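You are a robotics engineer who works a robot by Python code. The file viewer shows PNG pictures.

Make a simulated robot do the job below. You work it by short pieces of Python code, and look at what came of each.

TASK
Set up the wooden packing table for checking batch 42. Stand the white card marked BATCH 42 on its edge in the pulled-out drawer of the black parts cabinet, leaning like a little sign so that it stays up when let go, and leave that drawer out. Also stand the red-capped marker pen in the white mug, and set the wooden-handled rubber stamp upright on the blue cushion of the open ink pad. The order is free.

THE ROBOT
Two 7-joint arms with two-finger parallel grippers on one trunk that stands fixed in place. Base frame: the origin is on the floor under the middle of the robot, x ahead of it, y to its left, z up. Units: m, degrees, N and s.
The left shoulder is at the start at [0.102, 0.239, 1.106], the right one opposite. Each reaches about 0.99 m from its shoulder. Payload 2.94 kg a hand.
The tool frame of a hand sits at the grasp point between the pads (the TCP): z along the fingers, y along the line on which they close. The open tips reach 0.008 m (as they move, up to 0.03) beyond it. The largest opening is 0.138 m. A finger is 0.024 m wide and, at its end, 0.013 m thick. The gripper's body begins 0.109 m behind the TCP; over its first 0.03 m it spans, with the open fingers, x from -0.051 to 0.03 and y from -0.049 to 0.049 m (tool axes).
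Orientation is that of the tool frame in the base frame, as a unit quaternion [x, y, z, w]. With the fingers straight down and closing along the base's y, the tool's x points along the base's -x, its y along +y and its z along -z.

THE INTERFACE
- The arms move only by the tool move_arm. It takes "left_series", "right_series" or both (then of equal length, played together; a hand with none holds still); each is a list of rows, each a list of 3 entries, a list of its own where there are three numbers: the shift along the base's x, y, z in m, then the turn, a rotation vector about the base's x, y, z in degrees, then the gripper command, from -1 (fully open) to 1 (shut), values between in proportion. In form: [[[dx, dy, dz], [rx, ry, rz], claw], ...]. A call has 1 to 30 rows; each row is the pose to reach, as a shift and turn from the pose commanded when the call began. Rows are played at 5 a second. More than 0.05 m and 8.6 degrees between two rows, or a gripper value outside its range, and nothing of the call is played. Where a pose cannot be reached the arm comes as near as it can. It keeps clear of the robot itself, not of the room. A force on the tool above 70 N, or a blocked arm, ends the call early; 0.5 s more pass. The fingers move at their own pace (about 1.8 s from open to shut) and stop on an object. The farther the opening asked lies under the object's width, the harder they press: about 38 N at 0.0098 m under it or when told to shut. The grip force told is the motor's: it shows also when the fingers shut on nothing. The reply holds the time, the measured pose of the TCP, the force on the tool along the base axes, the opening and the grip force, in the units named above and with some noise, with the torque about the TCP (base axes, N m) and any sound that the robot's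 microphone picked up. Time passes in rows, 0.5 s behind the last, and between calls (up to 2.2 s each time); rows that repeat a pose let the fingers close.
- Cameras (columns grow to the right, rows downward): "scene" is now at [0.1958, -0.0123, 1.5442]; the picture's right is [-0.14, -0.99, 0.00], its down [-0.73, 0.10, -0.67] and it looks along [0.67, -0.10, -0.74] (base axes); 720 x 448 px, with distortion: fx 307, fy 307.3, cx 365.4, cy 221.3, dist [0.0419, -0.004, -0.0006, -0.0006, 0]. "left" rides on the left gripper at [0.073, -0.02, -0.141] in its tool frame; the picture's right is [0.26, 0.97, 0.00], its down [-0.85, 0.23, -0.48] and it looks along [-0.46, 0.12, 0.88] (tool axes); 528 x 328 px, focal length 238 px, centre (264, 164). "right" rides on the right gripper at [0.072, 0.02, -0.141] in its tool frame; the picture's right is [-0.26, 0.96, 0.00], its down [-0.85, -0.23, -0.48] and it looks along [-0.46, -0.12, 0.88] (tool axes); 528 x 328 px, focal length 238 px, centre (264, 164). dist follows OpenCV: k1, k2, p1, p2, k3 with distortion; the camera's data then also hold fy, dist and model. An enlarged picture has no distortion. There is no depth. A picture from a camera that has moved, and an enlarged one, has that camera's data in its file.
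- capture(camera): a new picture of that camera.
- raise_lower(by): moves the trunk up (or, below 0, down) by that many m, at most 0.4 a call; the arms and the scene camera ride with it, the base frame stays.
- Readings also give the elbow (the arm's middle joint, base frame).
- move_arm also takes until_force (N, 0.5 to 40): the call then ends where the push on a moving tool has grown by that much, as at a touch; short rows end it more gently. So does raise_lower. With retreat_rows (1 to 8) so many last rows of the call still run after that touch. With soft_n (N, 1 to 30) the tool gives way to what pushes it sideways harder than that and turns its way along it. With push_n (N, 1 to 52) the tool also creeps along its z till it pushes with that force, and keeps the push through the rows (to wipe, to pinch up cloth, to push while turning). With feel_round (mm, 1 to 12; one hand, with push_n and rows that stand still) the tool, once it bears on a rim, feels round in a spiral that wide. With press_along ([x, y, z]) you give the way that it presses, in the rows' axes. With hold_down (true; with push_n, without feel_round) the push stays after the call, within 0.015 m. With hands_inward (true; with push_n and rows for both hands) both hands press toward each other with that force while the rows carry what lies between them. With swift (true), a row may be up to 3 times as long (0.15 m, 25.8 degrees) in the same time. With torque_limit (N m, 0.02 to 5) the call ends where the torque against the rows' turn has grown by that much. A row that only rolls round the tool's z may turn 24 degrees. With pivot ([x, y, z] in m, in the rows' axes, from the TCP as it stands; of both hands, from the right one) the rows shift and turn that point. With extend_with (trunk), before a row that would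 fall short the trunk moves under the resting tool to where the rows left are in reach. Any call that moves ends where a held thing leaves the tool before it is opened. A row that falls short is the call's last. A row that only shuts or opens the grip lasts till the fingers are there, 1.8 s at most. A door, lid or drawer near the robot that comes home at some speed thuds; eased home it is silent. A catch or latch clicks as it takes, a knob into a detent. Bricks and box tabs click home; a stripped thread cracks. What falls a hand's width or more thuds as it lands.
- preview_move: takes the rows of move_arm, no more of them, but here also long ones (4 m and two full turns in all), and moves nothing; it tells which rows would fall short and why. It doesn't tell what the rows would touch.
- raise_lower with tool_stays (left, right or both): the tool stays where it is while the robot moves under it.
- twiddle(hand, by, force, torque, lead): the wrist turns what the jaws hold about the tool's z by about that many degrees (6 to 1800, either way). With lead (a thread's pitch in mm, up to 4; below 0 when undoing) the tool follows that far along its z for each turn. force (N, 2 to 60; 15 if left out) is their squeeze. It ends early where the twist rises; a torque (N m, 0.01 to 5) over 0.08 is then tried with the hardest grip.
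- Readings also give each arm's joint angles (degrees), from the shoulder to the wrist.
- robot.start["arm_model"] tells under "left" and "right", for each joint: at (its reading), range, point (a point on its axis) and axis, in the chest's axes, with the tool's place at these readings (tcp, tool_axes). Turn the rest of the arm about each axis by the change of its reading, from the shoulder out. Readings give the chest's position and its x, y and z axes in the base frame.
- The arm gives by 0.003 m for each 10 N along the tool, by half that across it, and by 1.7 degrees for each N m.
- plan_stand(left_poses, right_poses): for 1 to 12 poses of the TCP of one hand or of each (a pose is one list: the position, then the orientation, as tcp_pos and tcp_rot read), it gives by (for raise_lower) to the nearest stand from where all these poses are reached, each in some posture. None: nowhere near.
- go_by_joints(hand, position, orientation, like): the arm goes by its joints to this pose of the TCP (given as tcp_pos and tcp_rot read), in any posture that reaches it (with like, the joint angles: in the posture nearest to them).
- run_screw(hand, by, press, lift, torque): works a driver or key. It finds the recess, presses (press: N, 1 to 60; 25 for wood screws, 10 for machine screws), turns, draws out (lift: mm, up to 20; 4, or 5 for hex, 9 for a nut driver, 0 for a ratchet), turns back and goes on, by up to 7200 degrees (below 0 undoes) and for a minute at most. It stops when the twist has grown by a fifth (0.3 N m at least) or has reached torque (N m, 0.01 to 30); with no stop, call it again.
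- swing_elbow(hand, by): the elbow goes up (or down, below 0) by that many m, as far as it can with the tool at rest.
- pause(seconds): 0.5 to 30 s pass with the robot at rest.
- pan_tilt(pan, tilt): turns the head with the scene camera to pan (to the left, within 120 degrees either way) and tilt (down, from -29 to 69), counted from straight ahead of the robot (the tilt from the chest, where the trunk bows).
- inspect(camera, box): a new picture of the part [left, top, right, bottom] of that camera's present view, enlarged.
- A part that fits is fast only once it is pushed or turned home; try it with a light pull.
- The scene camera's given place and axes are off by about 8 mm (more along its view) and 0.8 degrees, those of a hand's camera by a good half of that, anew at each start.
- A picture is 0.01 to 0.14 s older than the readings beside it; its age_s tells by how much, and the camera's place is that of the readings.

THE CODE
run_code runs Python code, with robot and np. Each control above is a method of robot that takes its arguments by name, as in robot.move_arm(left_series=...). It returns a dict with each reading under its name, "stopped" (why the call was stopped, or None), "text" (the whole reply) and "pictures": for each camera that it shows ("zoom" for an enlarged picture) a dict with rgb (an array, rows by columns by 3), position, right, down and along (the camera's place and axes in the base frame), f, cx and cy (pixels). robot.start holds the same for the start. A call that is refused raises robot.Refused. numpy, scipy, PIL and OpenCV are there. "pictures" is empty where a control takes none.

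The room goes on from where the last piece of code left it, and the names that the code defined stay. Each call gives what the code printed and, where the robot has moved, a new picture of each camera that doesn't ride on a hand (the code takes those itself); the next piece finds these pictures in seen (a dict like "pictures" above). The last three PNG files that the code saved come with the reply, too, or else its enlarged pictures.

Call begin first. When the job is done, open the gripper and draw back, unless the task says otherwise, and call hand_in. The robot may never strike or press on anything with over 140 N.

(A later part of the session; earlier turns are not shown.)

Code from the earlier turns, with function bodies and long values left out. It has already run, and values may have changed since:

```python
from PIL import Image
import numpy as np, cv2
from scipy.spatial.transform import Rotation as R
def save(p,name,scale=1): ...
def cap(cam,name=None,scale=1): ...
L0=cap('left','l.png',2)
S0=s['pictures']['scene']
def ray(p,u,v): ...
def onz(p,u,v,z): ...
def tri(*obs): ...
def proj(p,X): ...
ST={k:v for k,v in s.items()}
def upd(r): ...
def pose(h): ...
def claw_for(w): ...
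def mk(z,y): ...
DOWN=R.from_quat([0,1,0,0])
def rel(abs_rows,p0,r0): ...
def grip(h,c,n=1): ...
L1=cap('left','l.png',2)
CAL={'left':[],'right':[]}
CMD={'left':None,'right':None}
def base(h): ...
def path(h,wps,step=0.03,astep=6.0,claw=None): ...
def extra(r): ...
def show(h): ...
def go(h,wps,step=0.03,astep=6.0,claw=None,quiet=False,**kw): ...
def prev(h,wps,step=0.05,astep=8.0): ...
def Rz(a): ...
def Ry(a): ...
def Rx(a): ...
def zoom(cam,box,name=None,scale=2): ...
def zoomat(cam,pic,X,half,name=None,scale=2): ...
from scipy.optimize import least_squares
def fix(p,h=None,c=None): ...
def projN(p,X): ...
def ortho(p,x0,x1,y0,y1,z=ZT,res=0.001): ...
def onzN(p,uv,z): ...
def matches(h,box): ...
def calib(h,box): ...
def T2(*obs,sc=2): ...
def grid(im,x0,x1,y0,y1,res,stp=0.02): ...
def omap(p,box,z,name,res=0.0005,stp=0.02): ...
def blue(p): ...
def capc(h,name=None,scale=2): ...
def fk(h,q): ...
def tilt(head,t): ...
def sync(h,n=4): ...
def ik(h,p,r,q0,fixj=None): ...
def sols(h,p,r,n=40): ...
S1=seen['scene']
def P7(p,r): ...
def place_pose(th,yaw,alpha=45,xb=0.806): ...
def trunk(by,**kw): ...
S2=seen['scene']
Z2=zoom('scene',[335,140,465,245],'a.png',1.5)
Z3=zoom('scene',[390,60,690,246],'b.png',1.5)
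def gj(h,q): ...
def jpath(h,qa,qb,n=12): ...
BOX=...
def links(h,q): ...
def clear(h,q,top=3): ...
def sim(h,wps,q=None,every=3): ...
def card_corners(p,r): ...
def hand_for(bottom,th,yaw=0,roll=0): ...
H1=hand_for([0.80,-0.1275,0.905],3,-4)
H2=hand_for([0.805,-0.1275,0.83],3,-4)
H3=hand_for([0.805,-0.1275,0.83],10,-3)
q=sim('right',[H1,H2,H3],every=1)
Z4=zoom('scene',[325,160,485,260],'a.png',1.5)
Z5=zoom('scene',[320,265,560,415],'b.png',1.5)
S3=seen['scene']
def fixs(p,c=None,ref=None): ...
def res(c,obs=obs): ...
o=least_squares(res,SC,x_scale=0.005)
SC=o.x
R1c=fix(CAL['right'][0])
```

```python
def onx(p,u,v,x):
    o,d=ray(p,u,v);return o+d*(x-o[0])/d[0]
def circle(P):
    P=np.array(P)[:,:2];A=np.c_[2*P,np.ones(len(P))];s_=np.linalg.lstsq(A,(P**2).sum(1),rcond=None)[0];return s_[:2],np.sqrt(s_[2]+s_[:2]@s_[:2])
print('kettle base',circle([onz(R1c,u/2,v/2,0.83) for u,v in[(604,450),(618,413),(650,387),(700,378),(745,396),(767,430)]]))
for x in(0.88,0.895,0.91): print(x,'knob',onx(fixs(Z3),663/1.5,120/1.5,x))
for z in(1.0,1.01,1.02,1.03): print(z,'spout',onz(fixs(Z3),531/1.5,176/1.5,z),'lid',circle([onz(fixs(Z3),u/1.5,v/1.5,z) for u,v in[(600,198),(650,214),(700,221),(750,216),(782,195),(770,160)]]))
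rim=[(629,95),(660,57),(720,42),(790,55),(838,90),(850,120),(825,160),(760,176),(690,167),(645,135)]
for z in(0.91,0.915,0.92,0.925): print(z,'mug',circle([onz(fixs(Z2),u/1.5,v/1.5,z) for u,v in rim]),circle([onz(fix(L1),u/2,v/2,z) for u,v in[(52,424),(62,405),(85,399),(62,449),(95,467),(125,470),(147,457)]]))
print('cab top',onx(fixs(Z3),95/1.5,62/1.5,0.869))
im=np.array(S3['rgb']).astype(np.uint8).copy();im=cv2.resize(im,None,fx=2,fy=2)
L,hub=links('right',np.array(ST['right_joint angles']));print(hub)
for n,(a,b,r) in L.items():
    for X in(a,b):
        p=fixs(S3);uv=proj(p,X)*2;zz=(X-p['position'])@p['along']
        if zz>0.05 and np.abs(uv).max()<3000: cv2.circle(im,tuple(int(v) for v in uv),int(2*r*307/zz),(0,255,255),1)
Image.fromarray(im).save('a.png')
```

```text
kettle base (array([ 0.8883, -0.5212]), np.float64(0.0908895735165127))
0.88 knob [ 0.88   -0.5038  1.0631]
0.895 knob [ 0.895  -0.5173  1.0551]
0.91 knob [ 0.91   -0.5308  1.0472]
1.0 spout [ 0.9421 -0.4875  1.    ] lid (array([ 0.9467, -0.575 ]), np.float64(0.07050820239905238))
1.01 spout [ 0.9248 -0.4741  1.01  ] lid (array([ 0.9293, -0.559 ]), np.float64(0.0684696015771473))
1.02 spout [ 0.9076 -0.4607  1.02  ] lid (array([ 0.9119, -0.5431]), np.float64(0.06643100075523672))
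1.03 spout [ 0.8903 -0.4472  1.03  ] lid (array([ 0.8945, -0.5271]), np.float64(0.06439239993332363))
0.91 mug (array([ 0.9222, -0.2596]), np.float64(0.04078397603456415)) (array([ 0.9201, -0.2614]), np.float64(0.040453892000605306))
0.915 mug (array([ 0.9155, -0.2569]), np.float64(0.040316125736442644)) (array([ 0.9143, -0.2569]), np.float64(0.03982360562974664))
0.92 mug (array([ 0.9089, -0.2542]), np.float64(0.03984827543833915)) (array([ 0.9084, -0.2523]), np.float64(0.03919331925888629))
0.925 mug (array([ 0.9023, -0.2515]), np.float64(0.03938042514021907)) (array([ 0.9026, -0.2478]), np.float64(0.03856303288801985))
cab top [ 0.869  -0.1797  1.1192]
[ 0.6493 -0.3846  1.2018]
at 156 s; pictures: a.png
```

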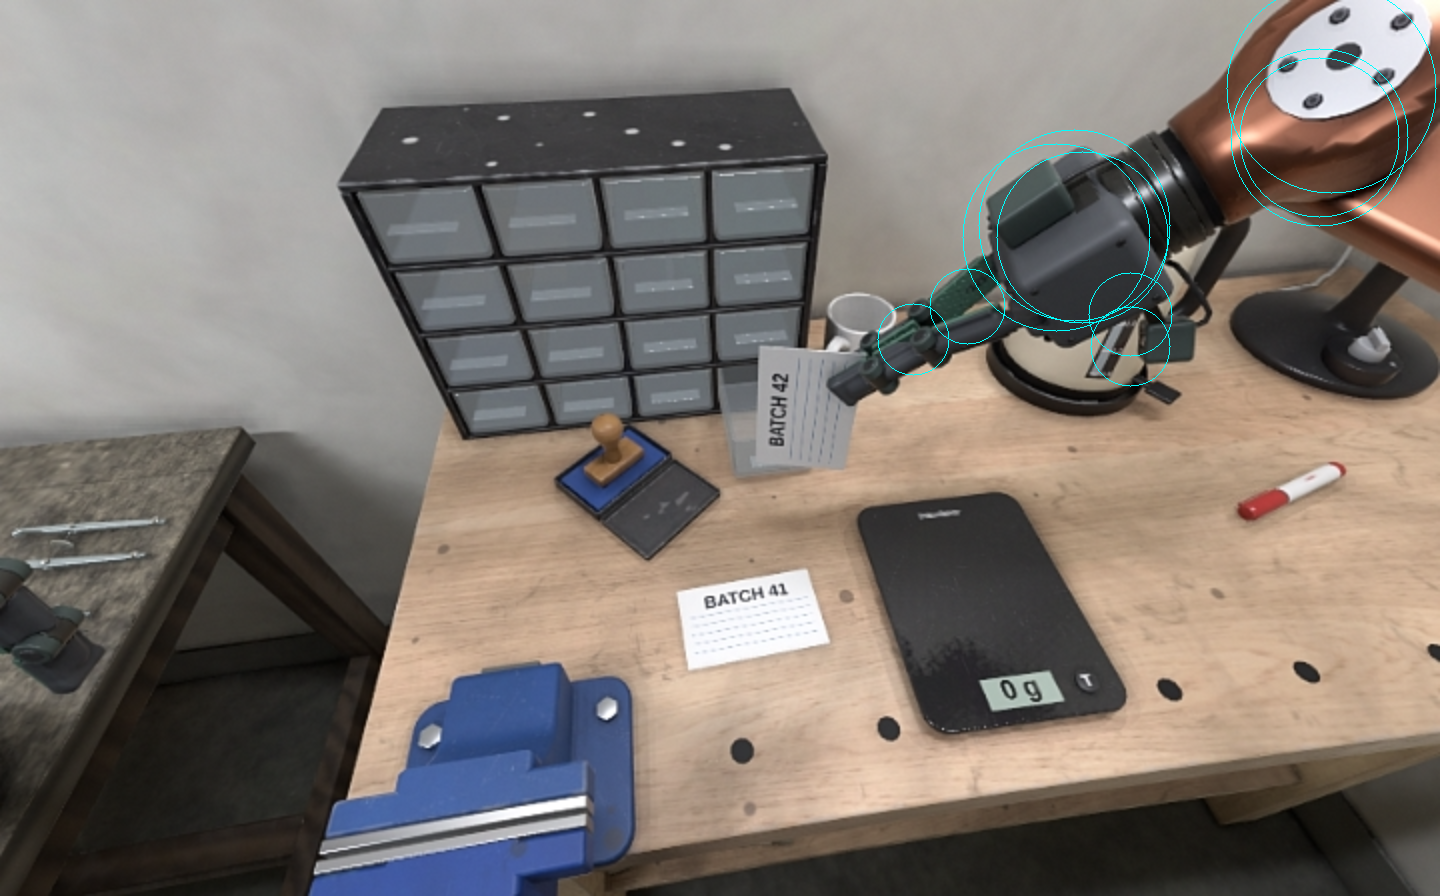

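```python
BOX['kettle2']=([0.835,-0.66,0.82],[0.96,-0.45,1.035]);BOX['mug']=([0.85,-0.296,0.82],[0.953,-0.21,0.92])
XB=0.808;YB=-0.1268
H1=hand_for([XB-0.003,YB,0.90],4,-3)
go('right',[hand_for([0.76,YB,0.93],2,-6),H1],step=0.012,astep=3)
print(clear('right',np.array(ST['right_joint angles'])))
def look(name='a.png',box=(335,135,475,250),pts=()):
    ref=upd(robot.capture(camera='scene'))['pictures']['scene']
    z=zoom('scene',box);z['ref']=ref
    im=cv2.resize(np.asarray(z['rgb']).astype(np.uint8),None,fx=2,fy=2,interpolation=cv2.INTER_CUBIC)
    for X in pts:
        uv=proj(fixs(z),X)*2;cv2.circle(im,(int(uv[0]),int(uv[1])),2,(255,0,0),-1)
    Image.fromarray(im).save(name);return z
cc=card_corners(*pose('right'));print(cc)
Z6=look(pts=list(cc)+[(0.7619,-0.1717,0.8861),(0.7622,-0.0834,0.8866),(XB,-0.1717,0.886),(XB,-0.0834,0.886)])
R11=capc('right','r.png')
```

```text
OFF TARGET; halting
right pos [ 0.8156 -0.1723  1.0257] z [-0.011  0.717 -0.697] y [-0.997  0.048  0.065] F [-1.1, -8.6, 14.8] w 0.0023 gf 34.5 
   q [135.1, 59.1, -114.2, 38.9, -10.9, 94.1, 103.1] elbow [0.4766, -0.3952, 1.0899]
[(0.017, 'fing', 'cab'), (0.036, 'body', 'cab'), (0.055, 'wrist', 'cab')]
[[ 0.8122 -0.092   0.9145]
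 [ 0.8085 -0.1681  0.913 ]
 [ 0.8166 -0.1709  1.0397]
 [ 0.8203 -0.0948  1.0412]]
at 161 s; pictures: scene, a.png, r.png
```

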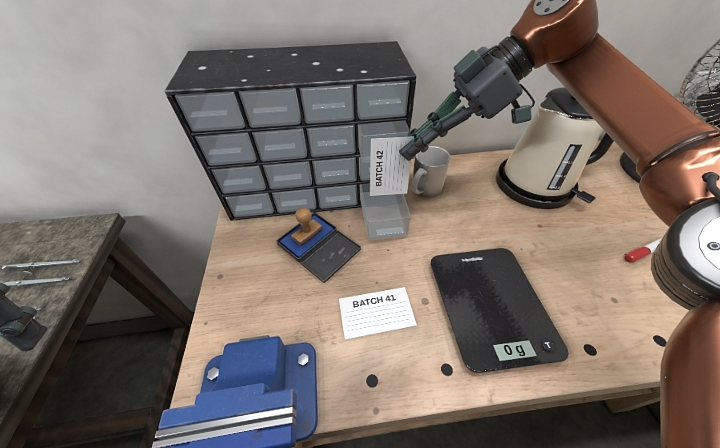

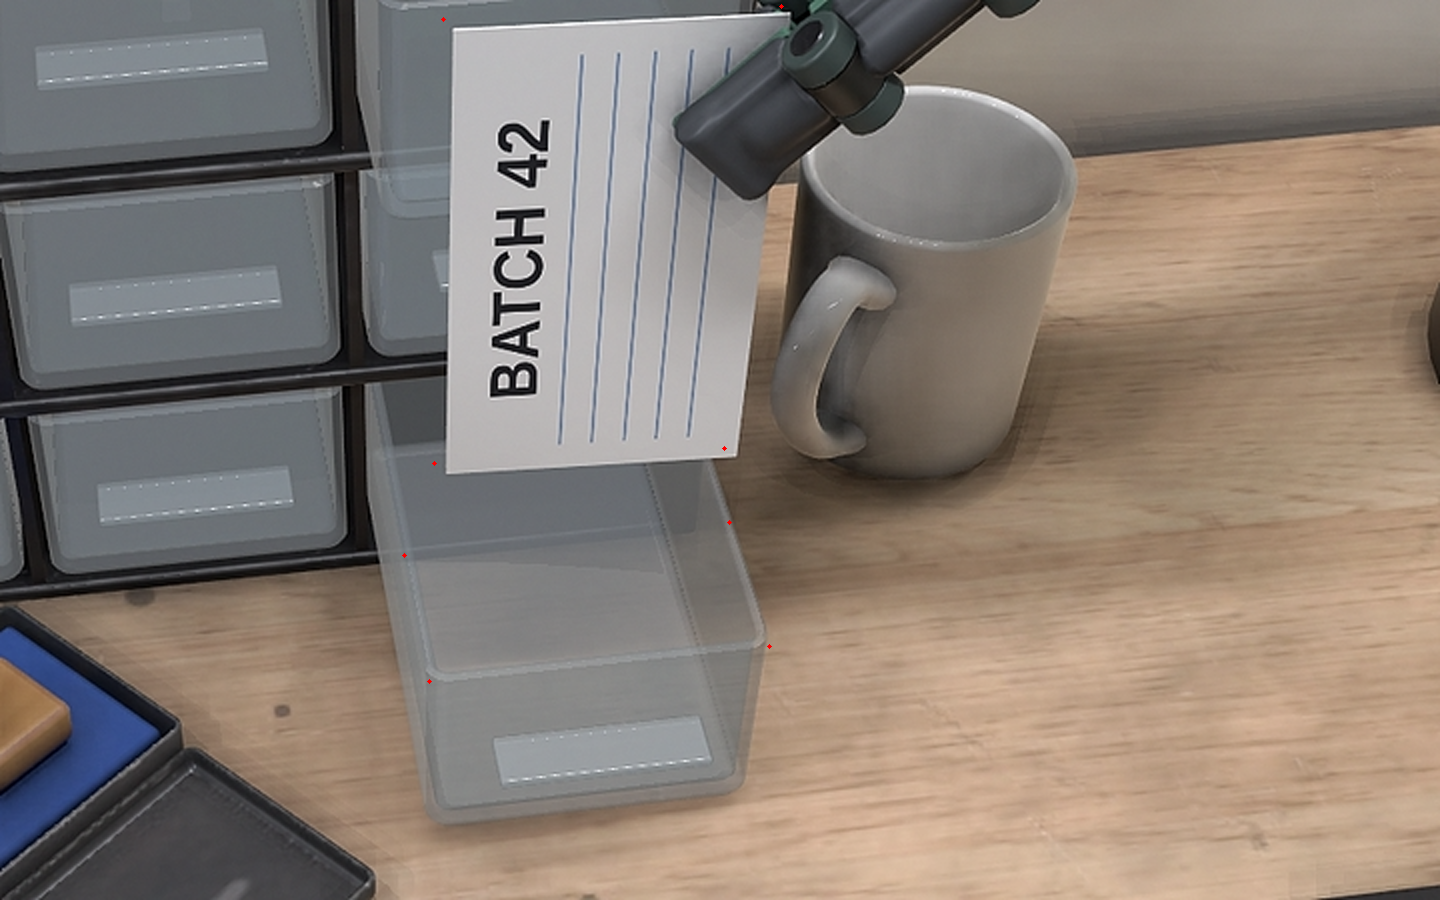

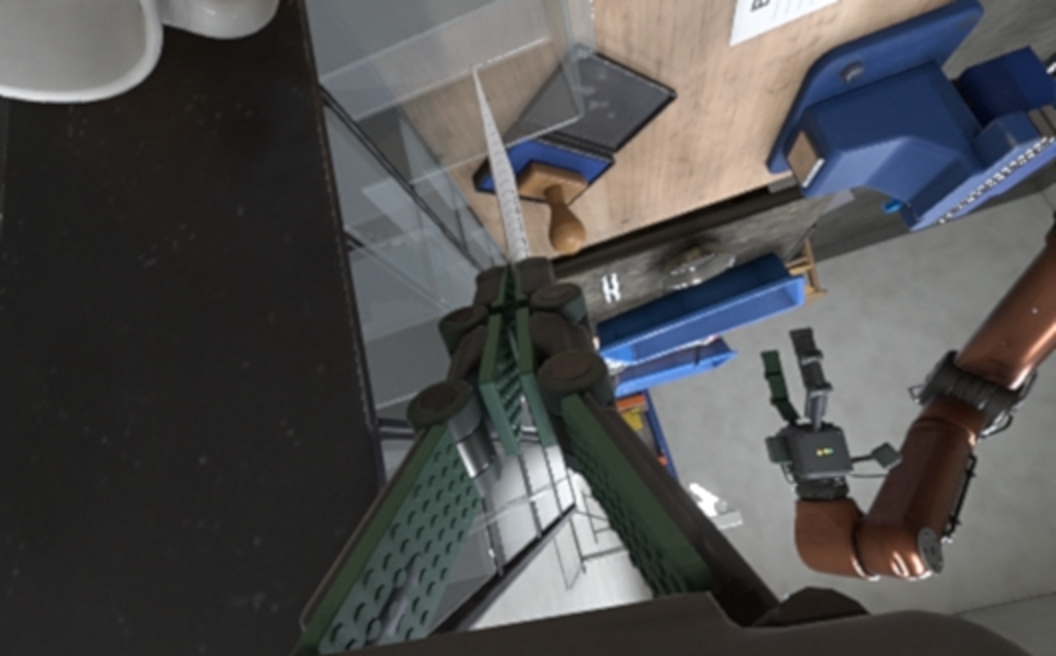

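```python
print(ST['text'][:1500])
r=upd(robot.pause(seconds=0.6));print(r['text'])
Z7=look('a.png',(335,70,475,190),pts=[(0.869,-0.1797,1.1192),(0.8691,-0.1822,0.8209)])
Z8=look('b.png',(150,40,470,250),pts=[(0.869,-0.1797,1.1192),(0.8691,-0.1822,0.8209),(0.8164,-0.0483,.82)])
save(S3,'c.png',2)
```

```text
taken
time: 161.5
left_tcp_pos: [0.547, 0.3994, 1.0001]
left_tcp_rot: [0.002, 0.997, -0.001, -0.072]
left_wrist_force: [-0.3, 0.1, 0.1]
left_mean force: [0.4, -0.23, 0.0]
left_wrist_torque: [0.01, 0.08, -0.02]
left_grip_width: 0.138
left_grasp_force: 0.1
left_joint angles: [169.1, 92.5, -114.3, 101.5, 131.5, -115.4, 42.7]
left_elbow: [0.2795, 0.5392, 1.1289]
right_tcp_pos: [0.8087, -0.1747, 1.0258]
right_tcp_rot: [-0.625, 0.678, 0.285, 0.263]
right_wrist_force: [-2.6, -5.3, 14.2]
right_mean force: [0.76, -5.91, 10.24]
right_wrist_torque: [0.22, -0.05, -0.02]
right_grip_width: 0.0023
right_grasp_force: 34.2
right_joint angles: [134.4, 58.5, -114.4, 37.9, -10.9, 94.1, 102.9]
right_elbow: [0.4816, -0.3942, 1.0891]
trunk travel left (down, up): [-0.08, 0.654]
chest position: [0.1311, 0.0016, 0.9095]
chest axes: [[0.9321, 0.0006, -0.3623], [-0.0006, 1.0, 0.0002], [0.3623, 0.0, 0.9321]]
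head pan, tilt: [-8.1, 47.7]
at 162 s; pictures: scene, a.png, b.png, c.png
```

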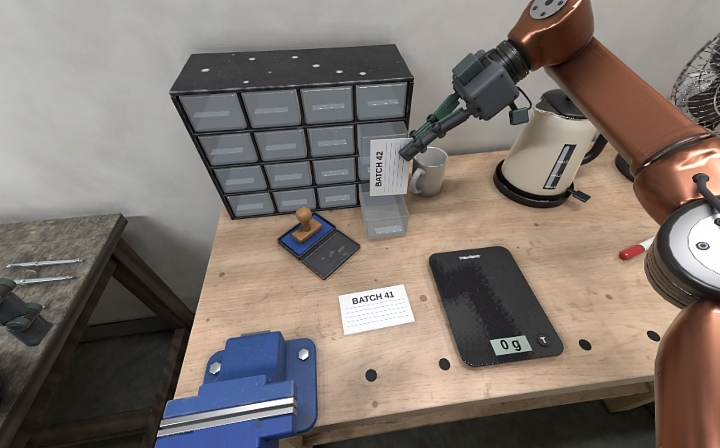

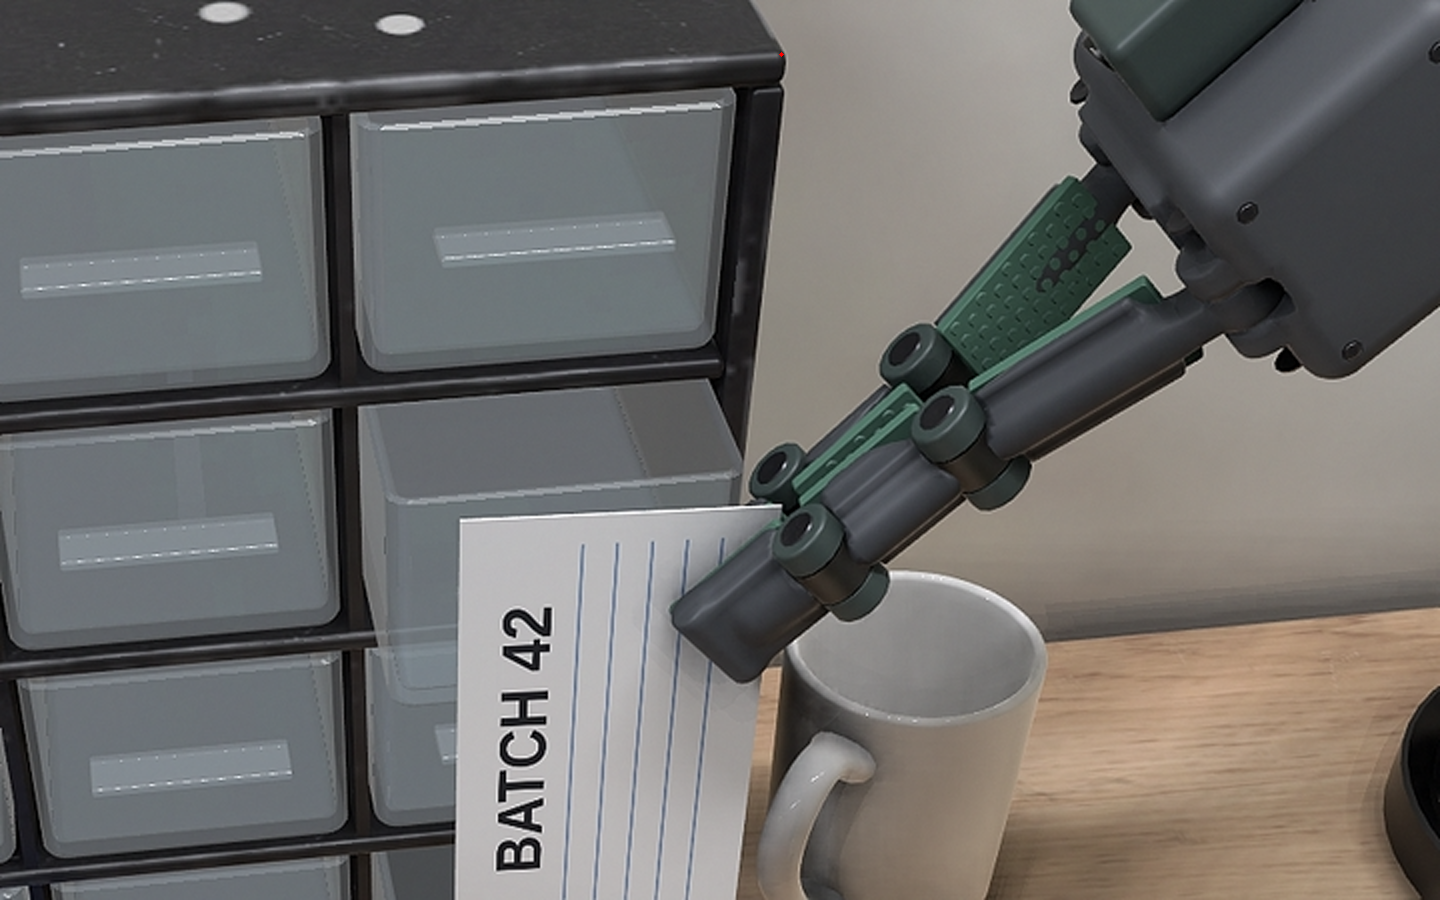

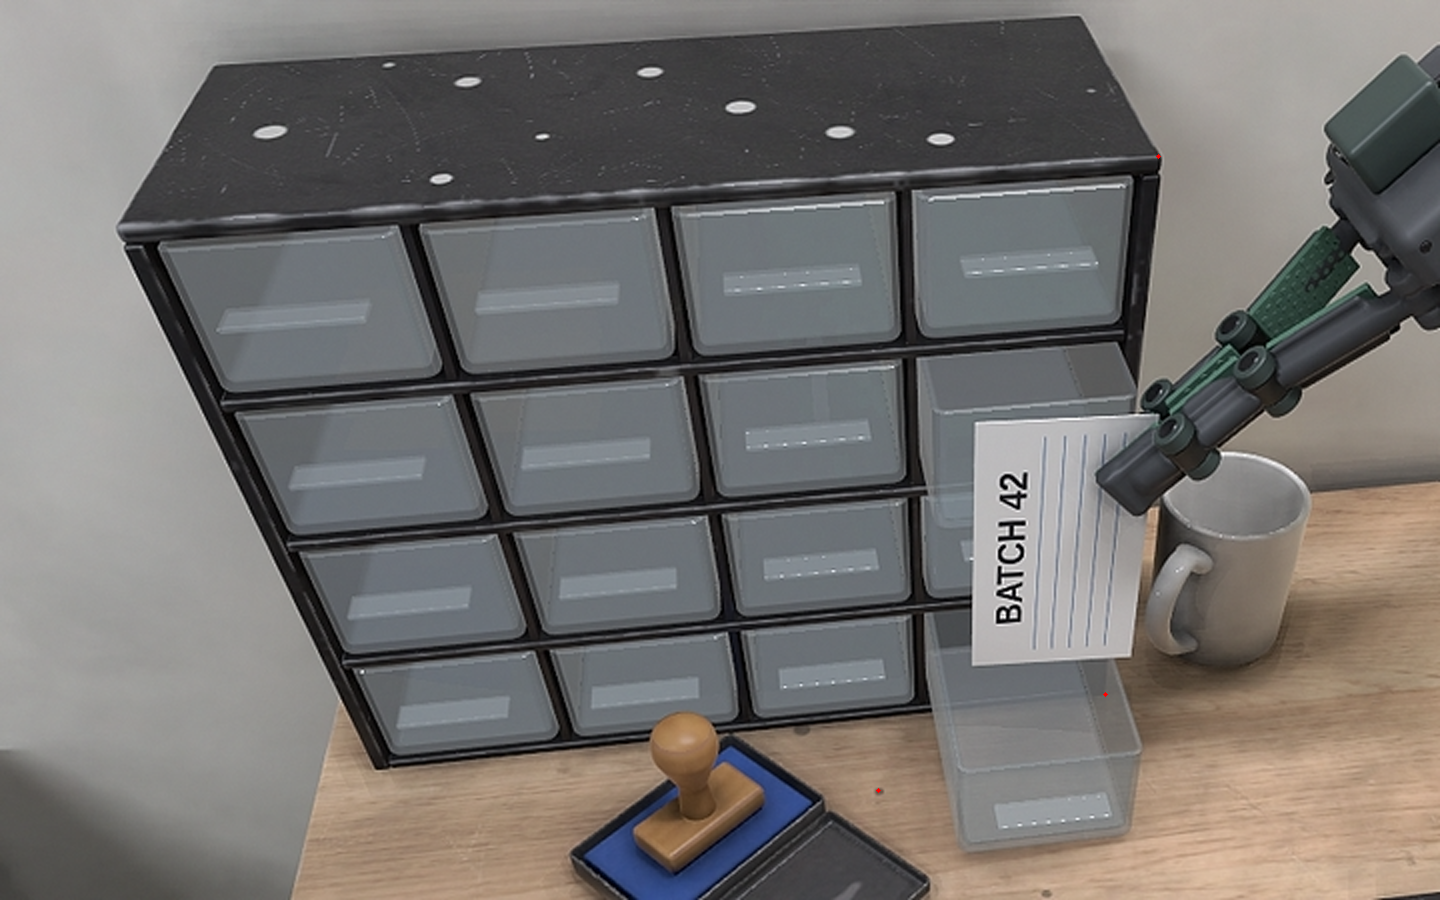

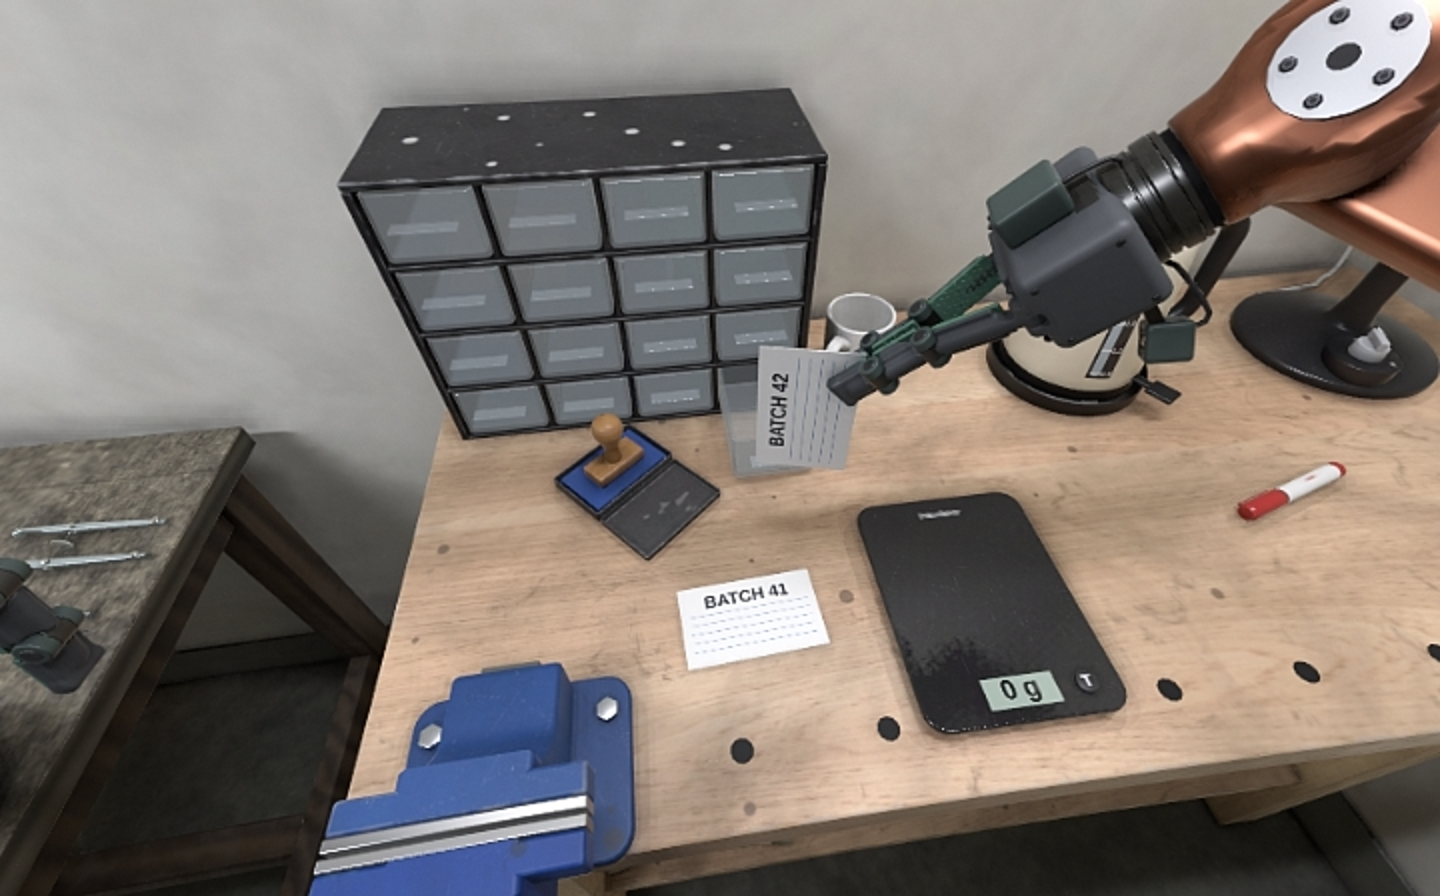

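```python
CMD['right']=H1;print(H1[0])
def st(): print('chest',ST['chest position'],ST['trunk travel left (down, up)'])
go('right',[(H1[0]+np.array([0,-0.012,0.022]),None)],step=0.002);st()
go('right',[(H1[0]+np.array([-0.03,-0.02,0.025]),None)],step=0.003);st()
go('right',[(H1[0]+np.array([-0.12,-0.10,0.03]),None)],step=0.008);st()
Z8=look('b.png',(300,60,470,250))
Z9=look('a.png',(335,70,445,170))
```

```text
[ 0.8108 -0.167   1.0127]
  >> heard: click
  >> stops so far: 1
  >> stopped in row 13 (right hand): the arm was blocked; the commanded pose is now the measured one
right pos [ 0.7342 -0.1808  1.0466] z [-0.084  0.711 -0.698] y [-0.996 -0.04   0.078] F [0.1, -2.7, 0.3] w 0.0023 gf 34.5 
   q [144.1, 72.6, -112.6, 62.2, -15.4, 90.7, 107.6] elbow [0.4056, -0.4609, 1.1195]
chest [0.1544, -0.0018, 0.9079] [-0.078, 0.656]
  >> right hand out of reach, approached as far as the arm can: row 15 (row 15: joint 3 at its end (1 is at the shoulder); short by 0.004 m and 0.0 degrees)
  >> stops so far: 1
OFF TARGET; halting
right pos [ 0.8374 -0.185   1.0413] z [-0.022  0.715 -0.699] y [-0.998  0.024  0.056] F [-0.2, -0.3, -0.8] w 0.0023 gf 34.1 
   q [144.8, 55.0, -143.1, 36.8, 11.2, 97.4, 93.4] elbow [0.4619, -0.3715, 1.1331]
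chest [0.1629, 0.0002, 0.9123] [-0.078, 0.656]
  >> stops so far: 1
OFF TARGET; halting
right pos [ 0.6958 -0.267   1.0338] z [-0.031  0.715 -0.698] y [-0.997  0.022  0.068] F [-0.1, 0.2, -0.8] w 0.0023 gf 34.6 
   q [147.9, 84.2, -118.3, 68.6, -18.0, 91.6, 105.3] elbow [0.3595, -0.5152, 1.1066]
chest [0.1473, -0.0002, 0.9065] [-0.078, 0.656]
at 177 s; pictures: scene, b.png, a.png
```

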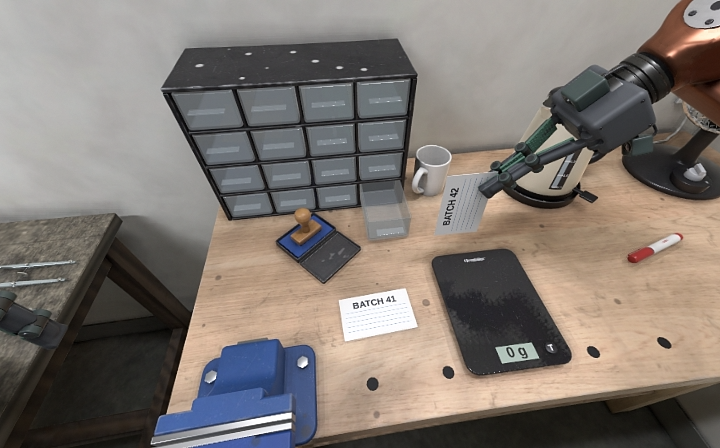

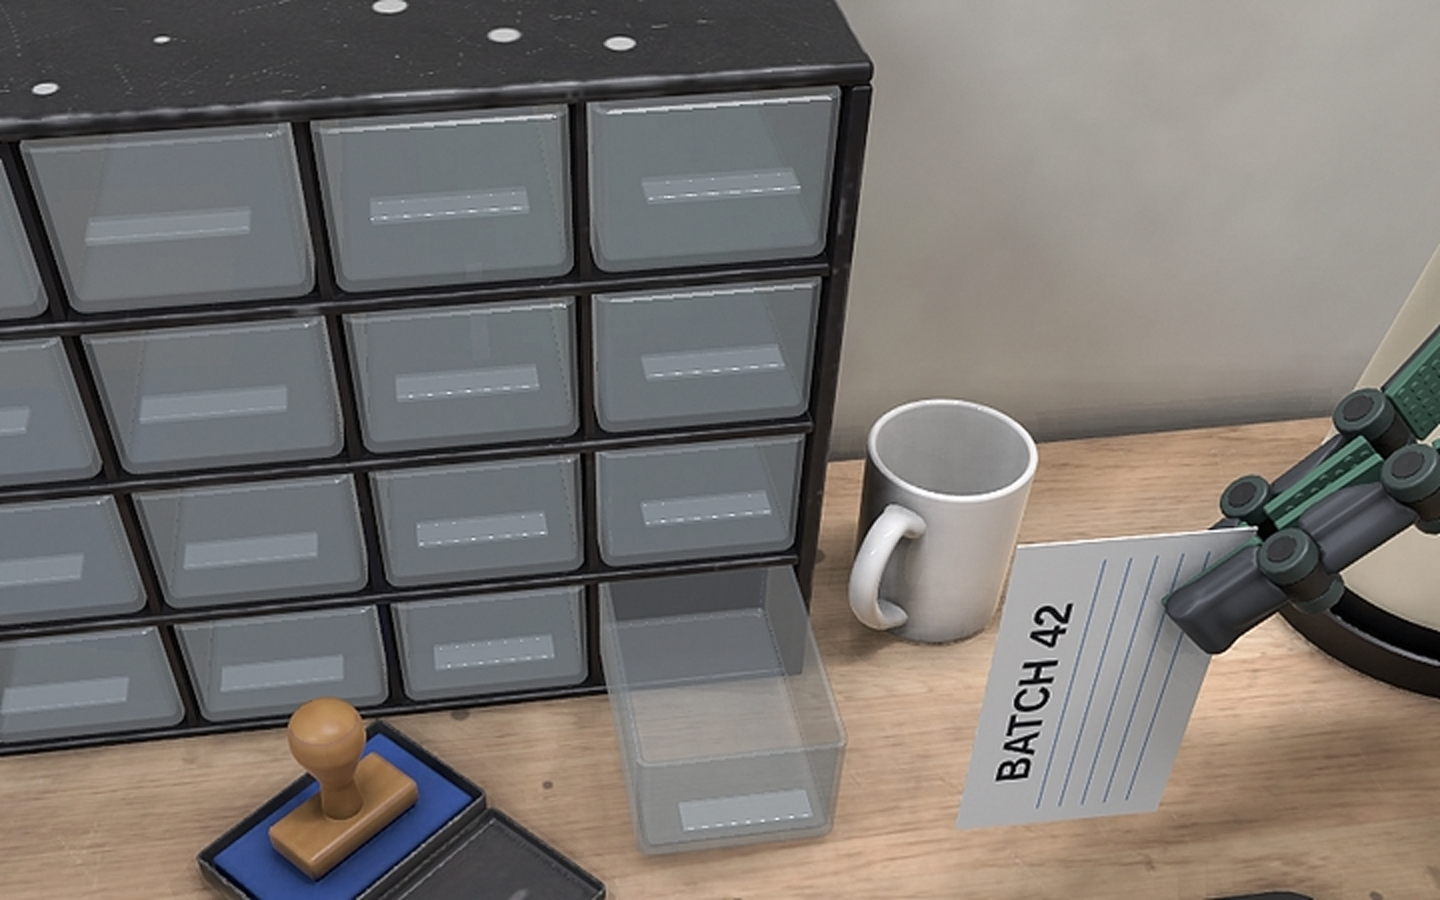

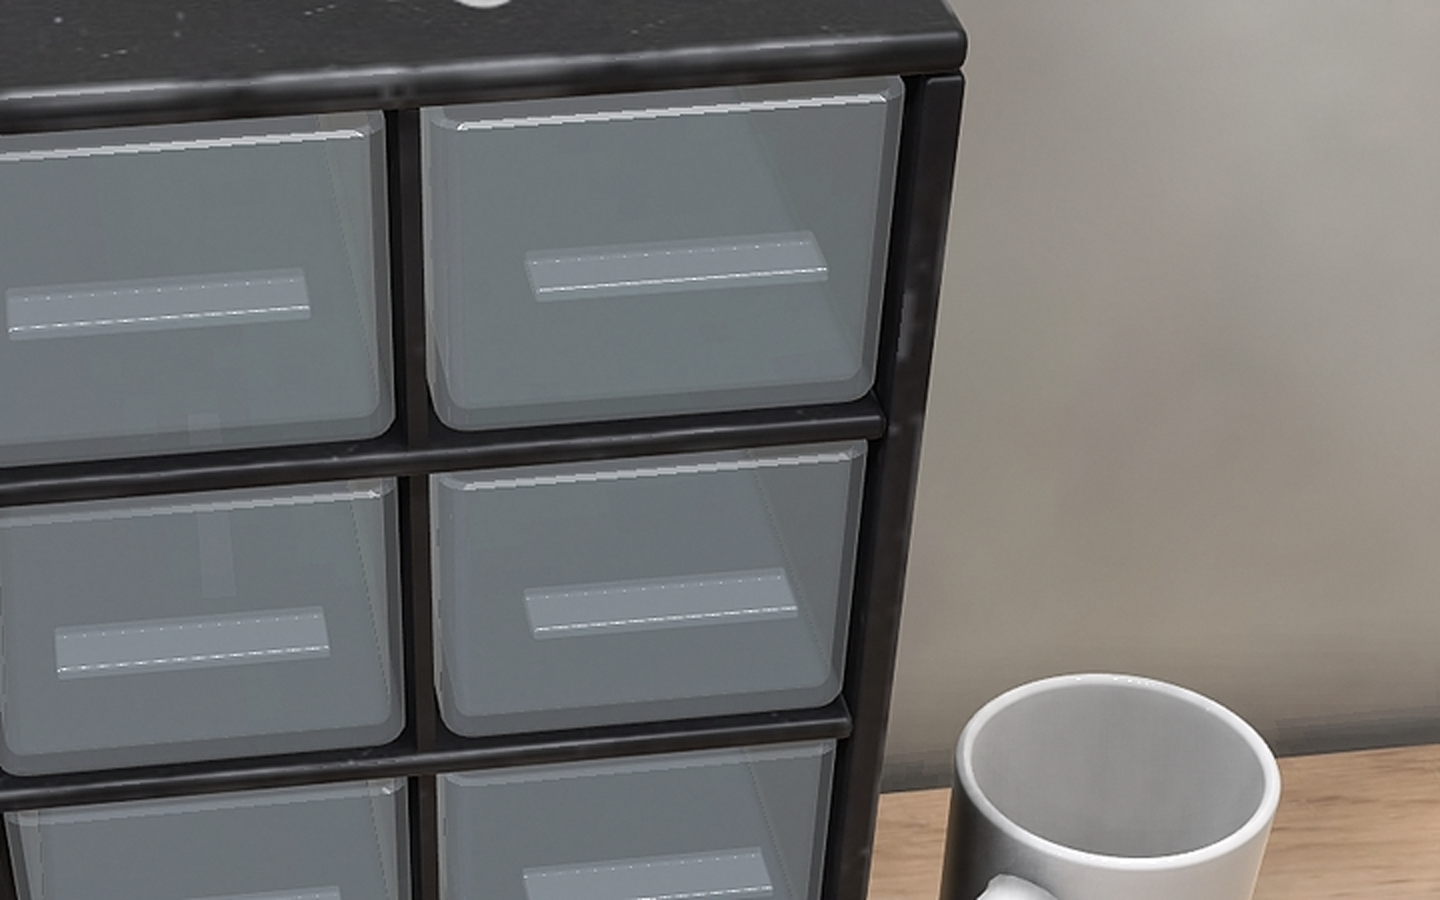

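```python
def line():
    print('t',ST['time'],'tcp',ST['right_tcp_pos'],'chest',ST['chest position'],'pitch',np.degrees(np.arcsin(-ST['chest axes'][0][2])).round(1),'yaw',np.degrees(ST['chest axes'][0][1]).round(1),ST['trunk travel left (down, up)'],'q',np.round(ST['right_joint angles']),'L',ST['left_tcp_pos'])
for i in range(6):
    r=upd(robot.pause(seconds=0.5));extra(r);line()
Z8=look('b.png',(150,30,720,385),pts=[(0.869,-0.1797,1.1192),(0.8691,-0.1822,0.8209),(0.8164,-0.0483,.82),(0.912,-0.255,0.918),(0.8903,-0.4472,1.03),(0.895,-0.5173,1.0551),(0.7622,-0.0834,0.8866)])
```

```text
>> stops so far: 1
t 177.6 tcp [0.6926, -0.2669, 1.0358] chest [0.1762, 0.0008, 0.9068] pitch 24.3 yaw -0.0 [-0.078, 0.656] q [ 153.   90. -117.   76.  -21.   90.  109.] L [0.5585, 0.3868, 0.9722]
  >> stops so far: 1
t 178.1 tcp [0.6681, -0.2677, 1.0486] chest [0.1501, 0.0005, 0.906] pitch 22.7 yaw 0.0 [-0.078, 0.656] q [ 152.   89. -117.   75.  -20.   90.  108.] L [0.5364, 0.3862, 0.9828]
  >> stops so far: 1
t 178.6 tcp [0.6938, -0.2666, 1.0345] chest [0.145, 0.0003, 0.906] pitch 22.3 yaw 0.0 [-0.078, 0.656] q [ 148.   84. -118.   68.  -18.   92.  105.] L [0.5592, 0.3867, 0.9729]
  >> stops so far: 1
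t 179.1 tcp [0.6917, -0.2664, 1.0358] chest [0.1694, 0.0003, 0.9068] pitch 23.8 yaw -0.0 [-0.078, 0.656] q [ 152.   89. -117.   75.  -21.   90.  108.] L [0.5568, 0.3848, 0.9754]
  >> stops so far: 1
t 179.6 tcp [0.6699, -0.2679, 1.0473] chest [0.1432, 0.0007, 0.907] pitch 22.2 yaw -0.0 [-0.078, 0.656] q [ 151.   88. -118.   73.  -20.   91.  107.] L [0.5366, 0.3854, 0.9827]
  >> stops so far: 1
t 180.1 tcp [0.6944, -0.2668, 1.0337] chest [0.1454, -0.0001, 0.9065] pitch 22.4 yaw 0.0 [-0.078, 0.656] q [ 148.   85. -118.   69.  -18.   91.  106.] L [0.5599, 0.3847, 0.9738]
at 180 s; pictures: scene, b.png
```

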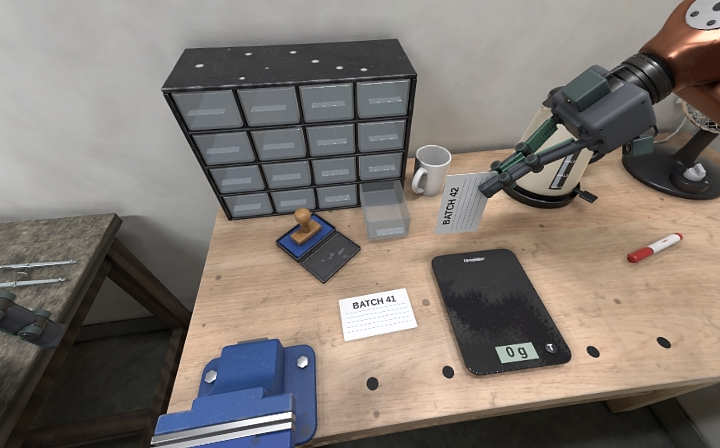

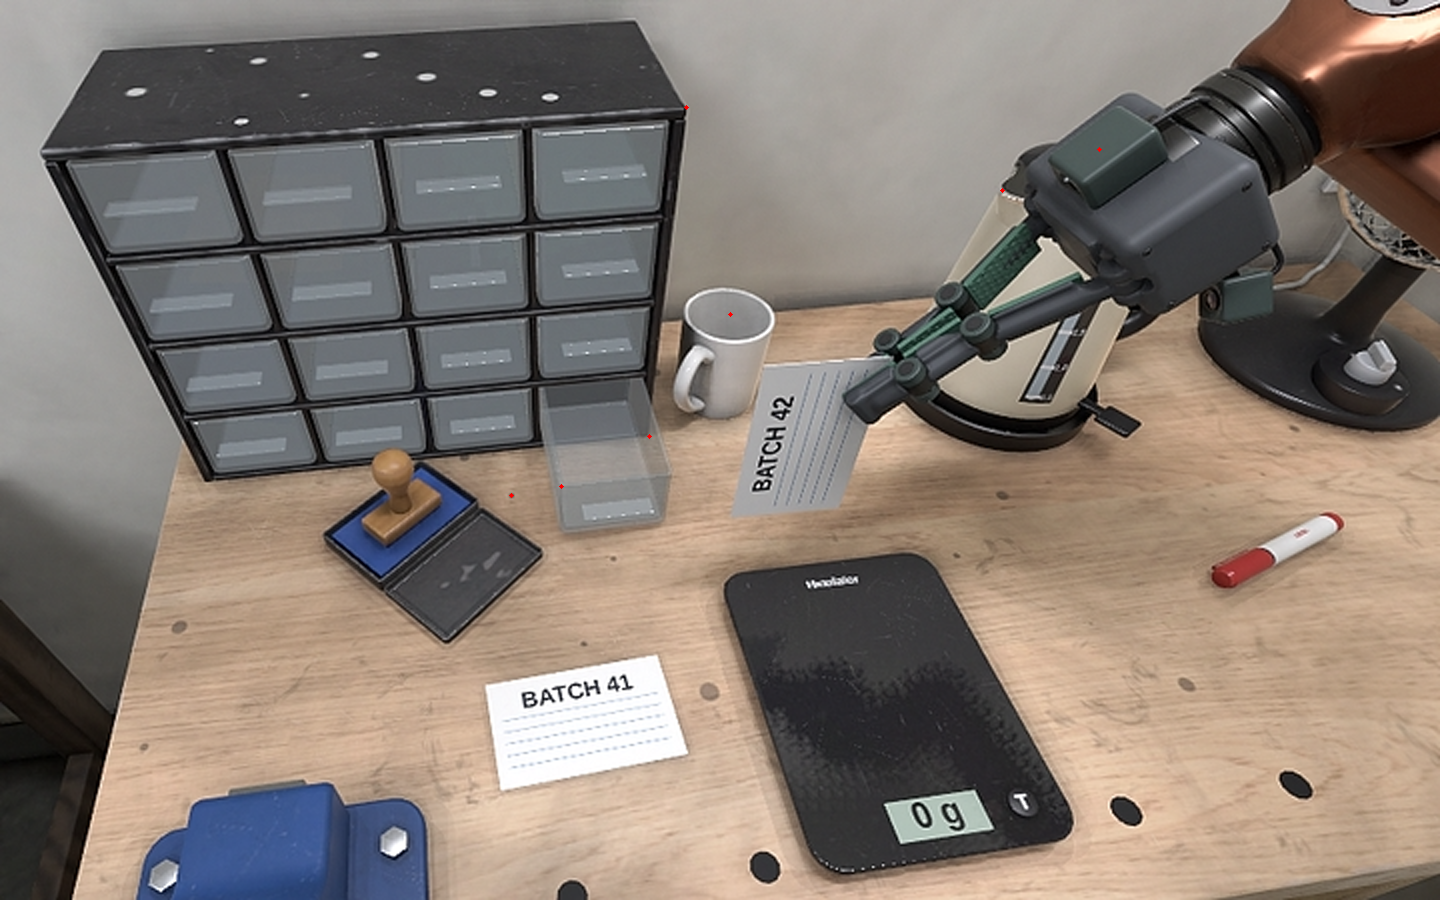

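```python
trunk(0.10)
for i in range(6):
    r=upd(robot.pause(seconds=0.5));line()
```

```text
>> stops so far: 1
  >> the left hand was carried 0.018 m aside
  >> the right hand was carried 0.019 m aside
trunk ([-0.178, 0.556], [0.0837, -0.0005, 1.0071]) pitch 13.8 shoulder [ 0.129  -0.2401  1.0264]
left pos [0.5408 0.3857 1.0815] z [-0.007 -0.13  -0.992] y [-0.022  0.991 -0.13 ] F [-1.4, -0.3, 0.2] w 0.138 gf 0.1 
   q [109.9, 92.8, -53.6, 102.2, 125.0, -115.0, 49.6] elbow [0.2724, 0.5656, 1.1572]
right pos [ 0.6757 -0.2672  1.1468] z [-0.004  0.716 -0.698] y [-0.999  0.03   0.035] F [-1.7, -0.1, 0.4] w 0.0023 gf 33.9 
   q [114.4, 74.4, -77.5, 53.4, -34.2, 100.3, 111.3] elbow [0.3752, -0.494, 1.156]
t 182.6 tcp [0.6856, -0.2662, 1.1399] chest [0.0908, 0.0, 1.0066] pitch 14.2 yaw 0.0 [-0.178, 0.556] q [114.  74. -78.  53. -34. 100. 111.] L [0.5516, 0.385, 1.0763]
t 183.1 tcp [0.686, -0.2669, 1.1383] chest [0.0882, 0.0011, 1.0065] pitch 14.1 yaw 0.0 [-0.178, 0.556] q [114.  74. -78.  52. -34. 101. 111.] L [0.5509, 0.3848, 1.0774]
t 183.6 tcp [0.6839, -0.267, 1.1413] chest [0.0867, -0.0001, 1.0063] pitch 14.0 yaw 0.0 [-0.178, 0.556] q [114.  74. -78.  52. -34. 101. 111.] L [0.5494, 0.3859, 1.078]
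t 184.1 tcp [0.684, -0.267, 1.1413] chest [0.0868, -0.0001, 1.0063] pitch 14.0 yaw 0.0 [-0.178, 0.556] q [114.  74. -78.  52. -34. 101. 111.] L [0.5494, 0.3858, 1.0781]
t 184.6 tcp [0.6841, -0.267, 1.1413] chest [0.0868, -0.0001, 1.0063] pitch 14.0 yaw 0.0 [-0.178, 0.556] q [114.  74. -78.  52. -34. 101. 111.] L [0.5495, 0.3858, 1.078]
t 185.1 tcp [0.684, -0.267, 1.1413] chest [0.0868, -0.0001, 1.0063] pitch 14.0 yaw 0.0 [-0.178, 0.556] q [114.  74. -78.  52. -34. 101. 111.] L [0.5495, 0.3858, 1.078]
at 185 s; pictures: scene
```

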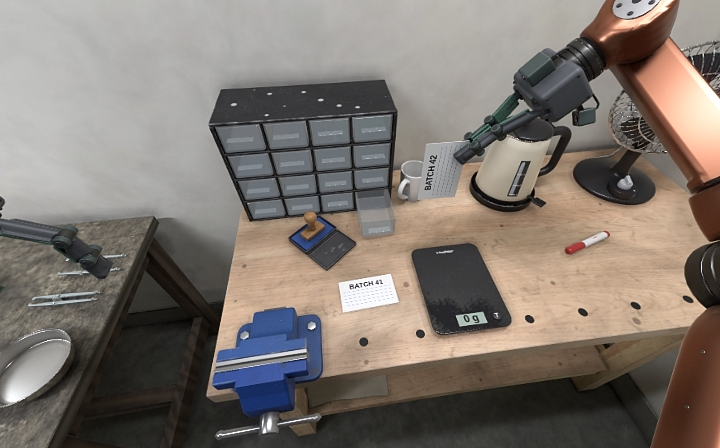

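```python
r=upd(robot.pan_tilt(pan=70,tilt=45));extra(r);SL=cap('scene','a.png',1.5)
r=upd(robot.pan_tilt(pan=-8.1,tilt=47.7-4));extra(r);print(ST['head pan, tilt'])
print('side table corner',tri((fixs(S0),345/2,440/2),(fix(L1),945/2,340/2)) if False else '')
print('pan',tri((fixs(S0),135/2,700/2),(L0,935/2,147/2)))
```

```text
>> stops so far: 1
  >> stops so far: 1
[-8.0, 43.8]
side table corner 
pan (array([0.5636, 0.623 , 0.7893]), [0.0016, 0.0016])
at 189 s; pictures: scene, a.png
```

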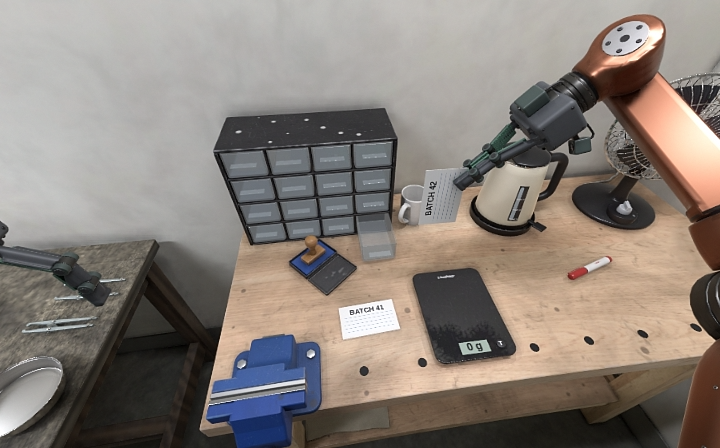

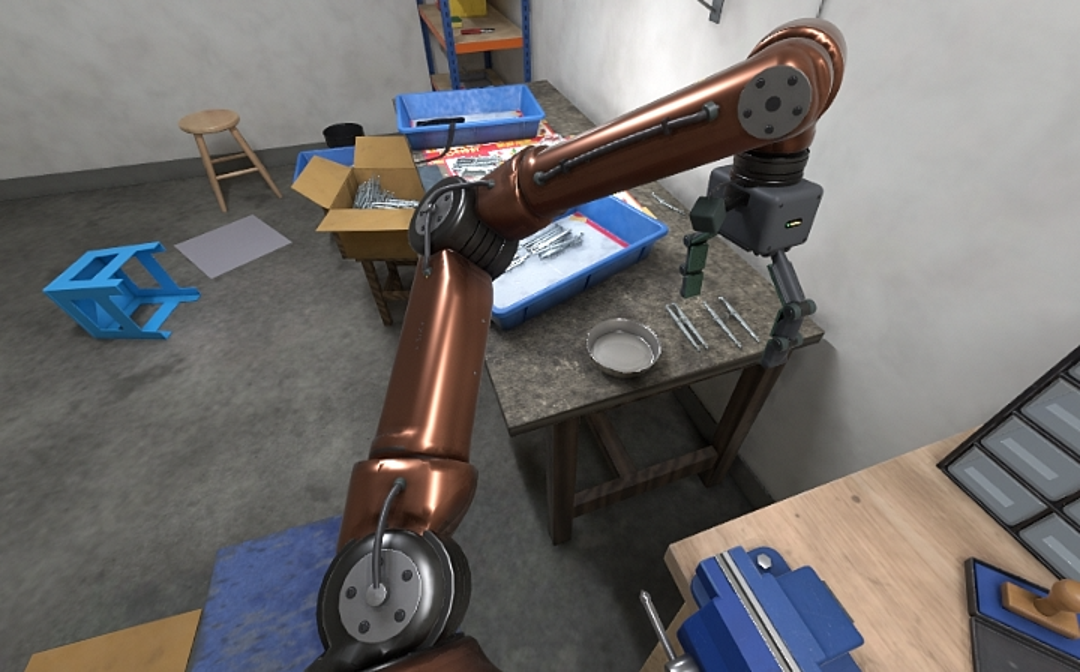

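```python
r=upd(robot.pan_tilt(pan=-8.1,tilt=47.7));print(ST['head pan, tilt'])
sync('left')
WL=[((0.42,0.60,1.05),Rz(30)*Ry(-20)*DOWN),((0.15,0.78,1.02),Rz(70)*Ry(-20)*DOWN)]
prev('left',WL)
go('left',WL,step=0.02,astep=4)
for i in range(3):
    r=upd(robot.pause(seconds=0.5));line()
```

```text
[-8.1, 47.6]
13 rows: left hand would fall short: row 10, 11, 12, 13 (row 10: joint 2, 6 at its end (1 is at the shoulder); short by 0.019 m and 2.0 degrees; another posture of the arm reaches the last pose; with extend_with the robot looks for a place from which the rows are in reach)
  >> left hand out of reach, approached as far as the arm can: row 23 (row 23: joint 2, 6 at its end (1 is at the shoulder); short by 0.018 m and 2.0 degrees)
  >> stops so far: 1
OFF TARGET; halting
left pos [0.2794 0.6963 1.0343] z [ 0.214  0.264 -0.94 ] y [-0.778  0.628 -0.001] F [0.4, -0.7, 0.0] w 0.138 gf 0.1 
   q [128.9, 146.8, -76.2, 121.1, 95.4, -114.7, 48.8] elbow [-0.041, 0.5703, 1.0446]
t 195.5 tcp [0.6836, -0.2669, 1.1414] chest [0.0873, 0.0011, 1.0078] pitch 14.0 yaw -0.0 [-0.178, 0.556] q [113.  73. -76.  52. -36. 101. 111.] L [0.2794, 0.6964, 1.0342]
t 196.0 tcp [0.6836, -0.2669, 1.1415] chest [0.0872, 0.0011, 1.0078] pitch 14.0 yaw 0.0 [-0.178, 0.556] q [113.  73. -76.  52. -36. 101. 111.] L [0.2794, 0.6963, 1.0343]
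t 196.5 tcp [0.6836, -0.2669, 1.1415] chest [0.0872, 0.0011, 1.0078] pitch 14.0 yaw 0.0 [-0.178, 0.556] q [113.  73. -76.  52. -36. 101. 111.] L [0.2794, 0.6963, 1.0343]
at 196 s; pictures: scene
```

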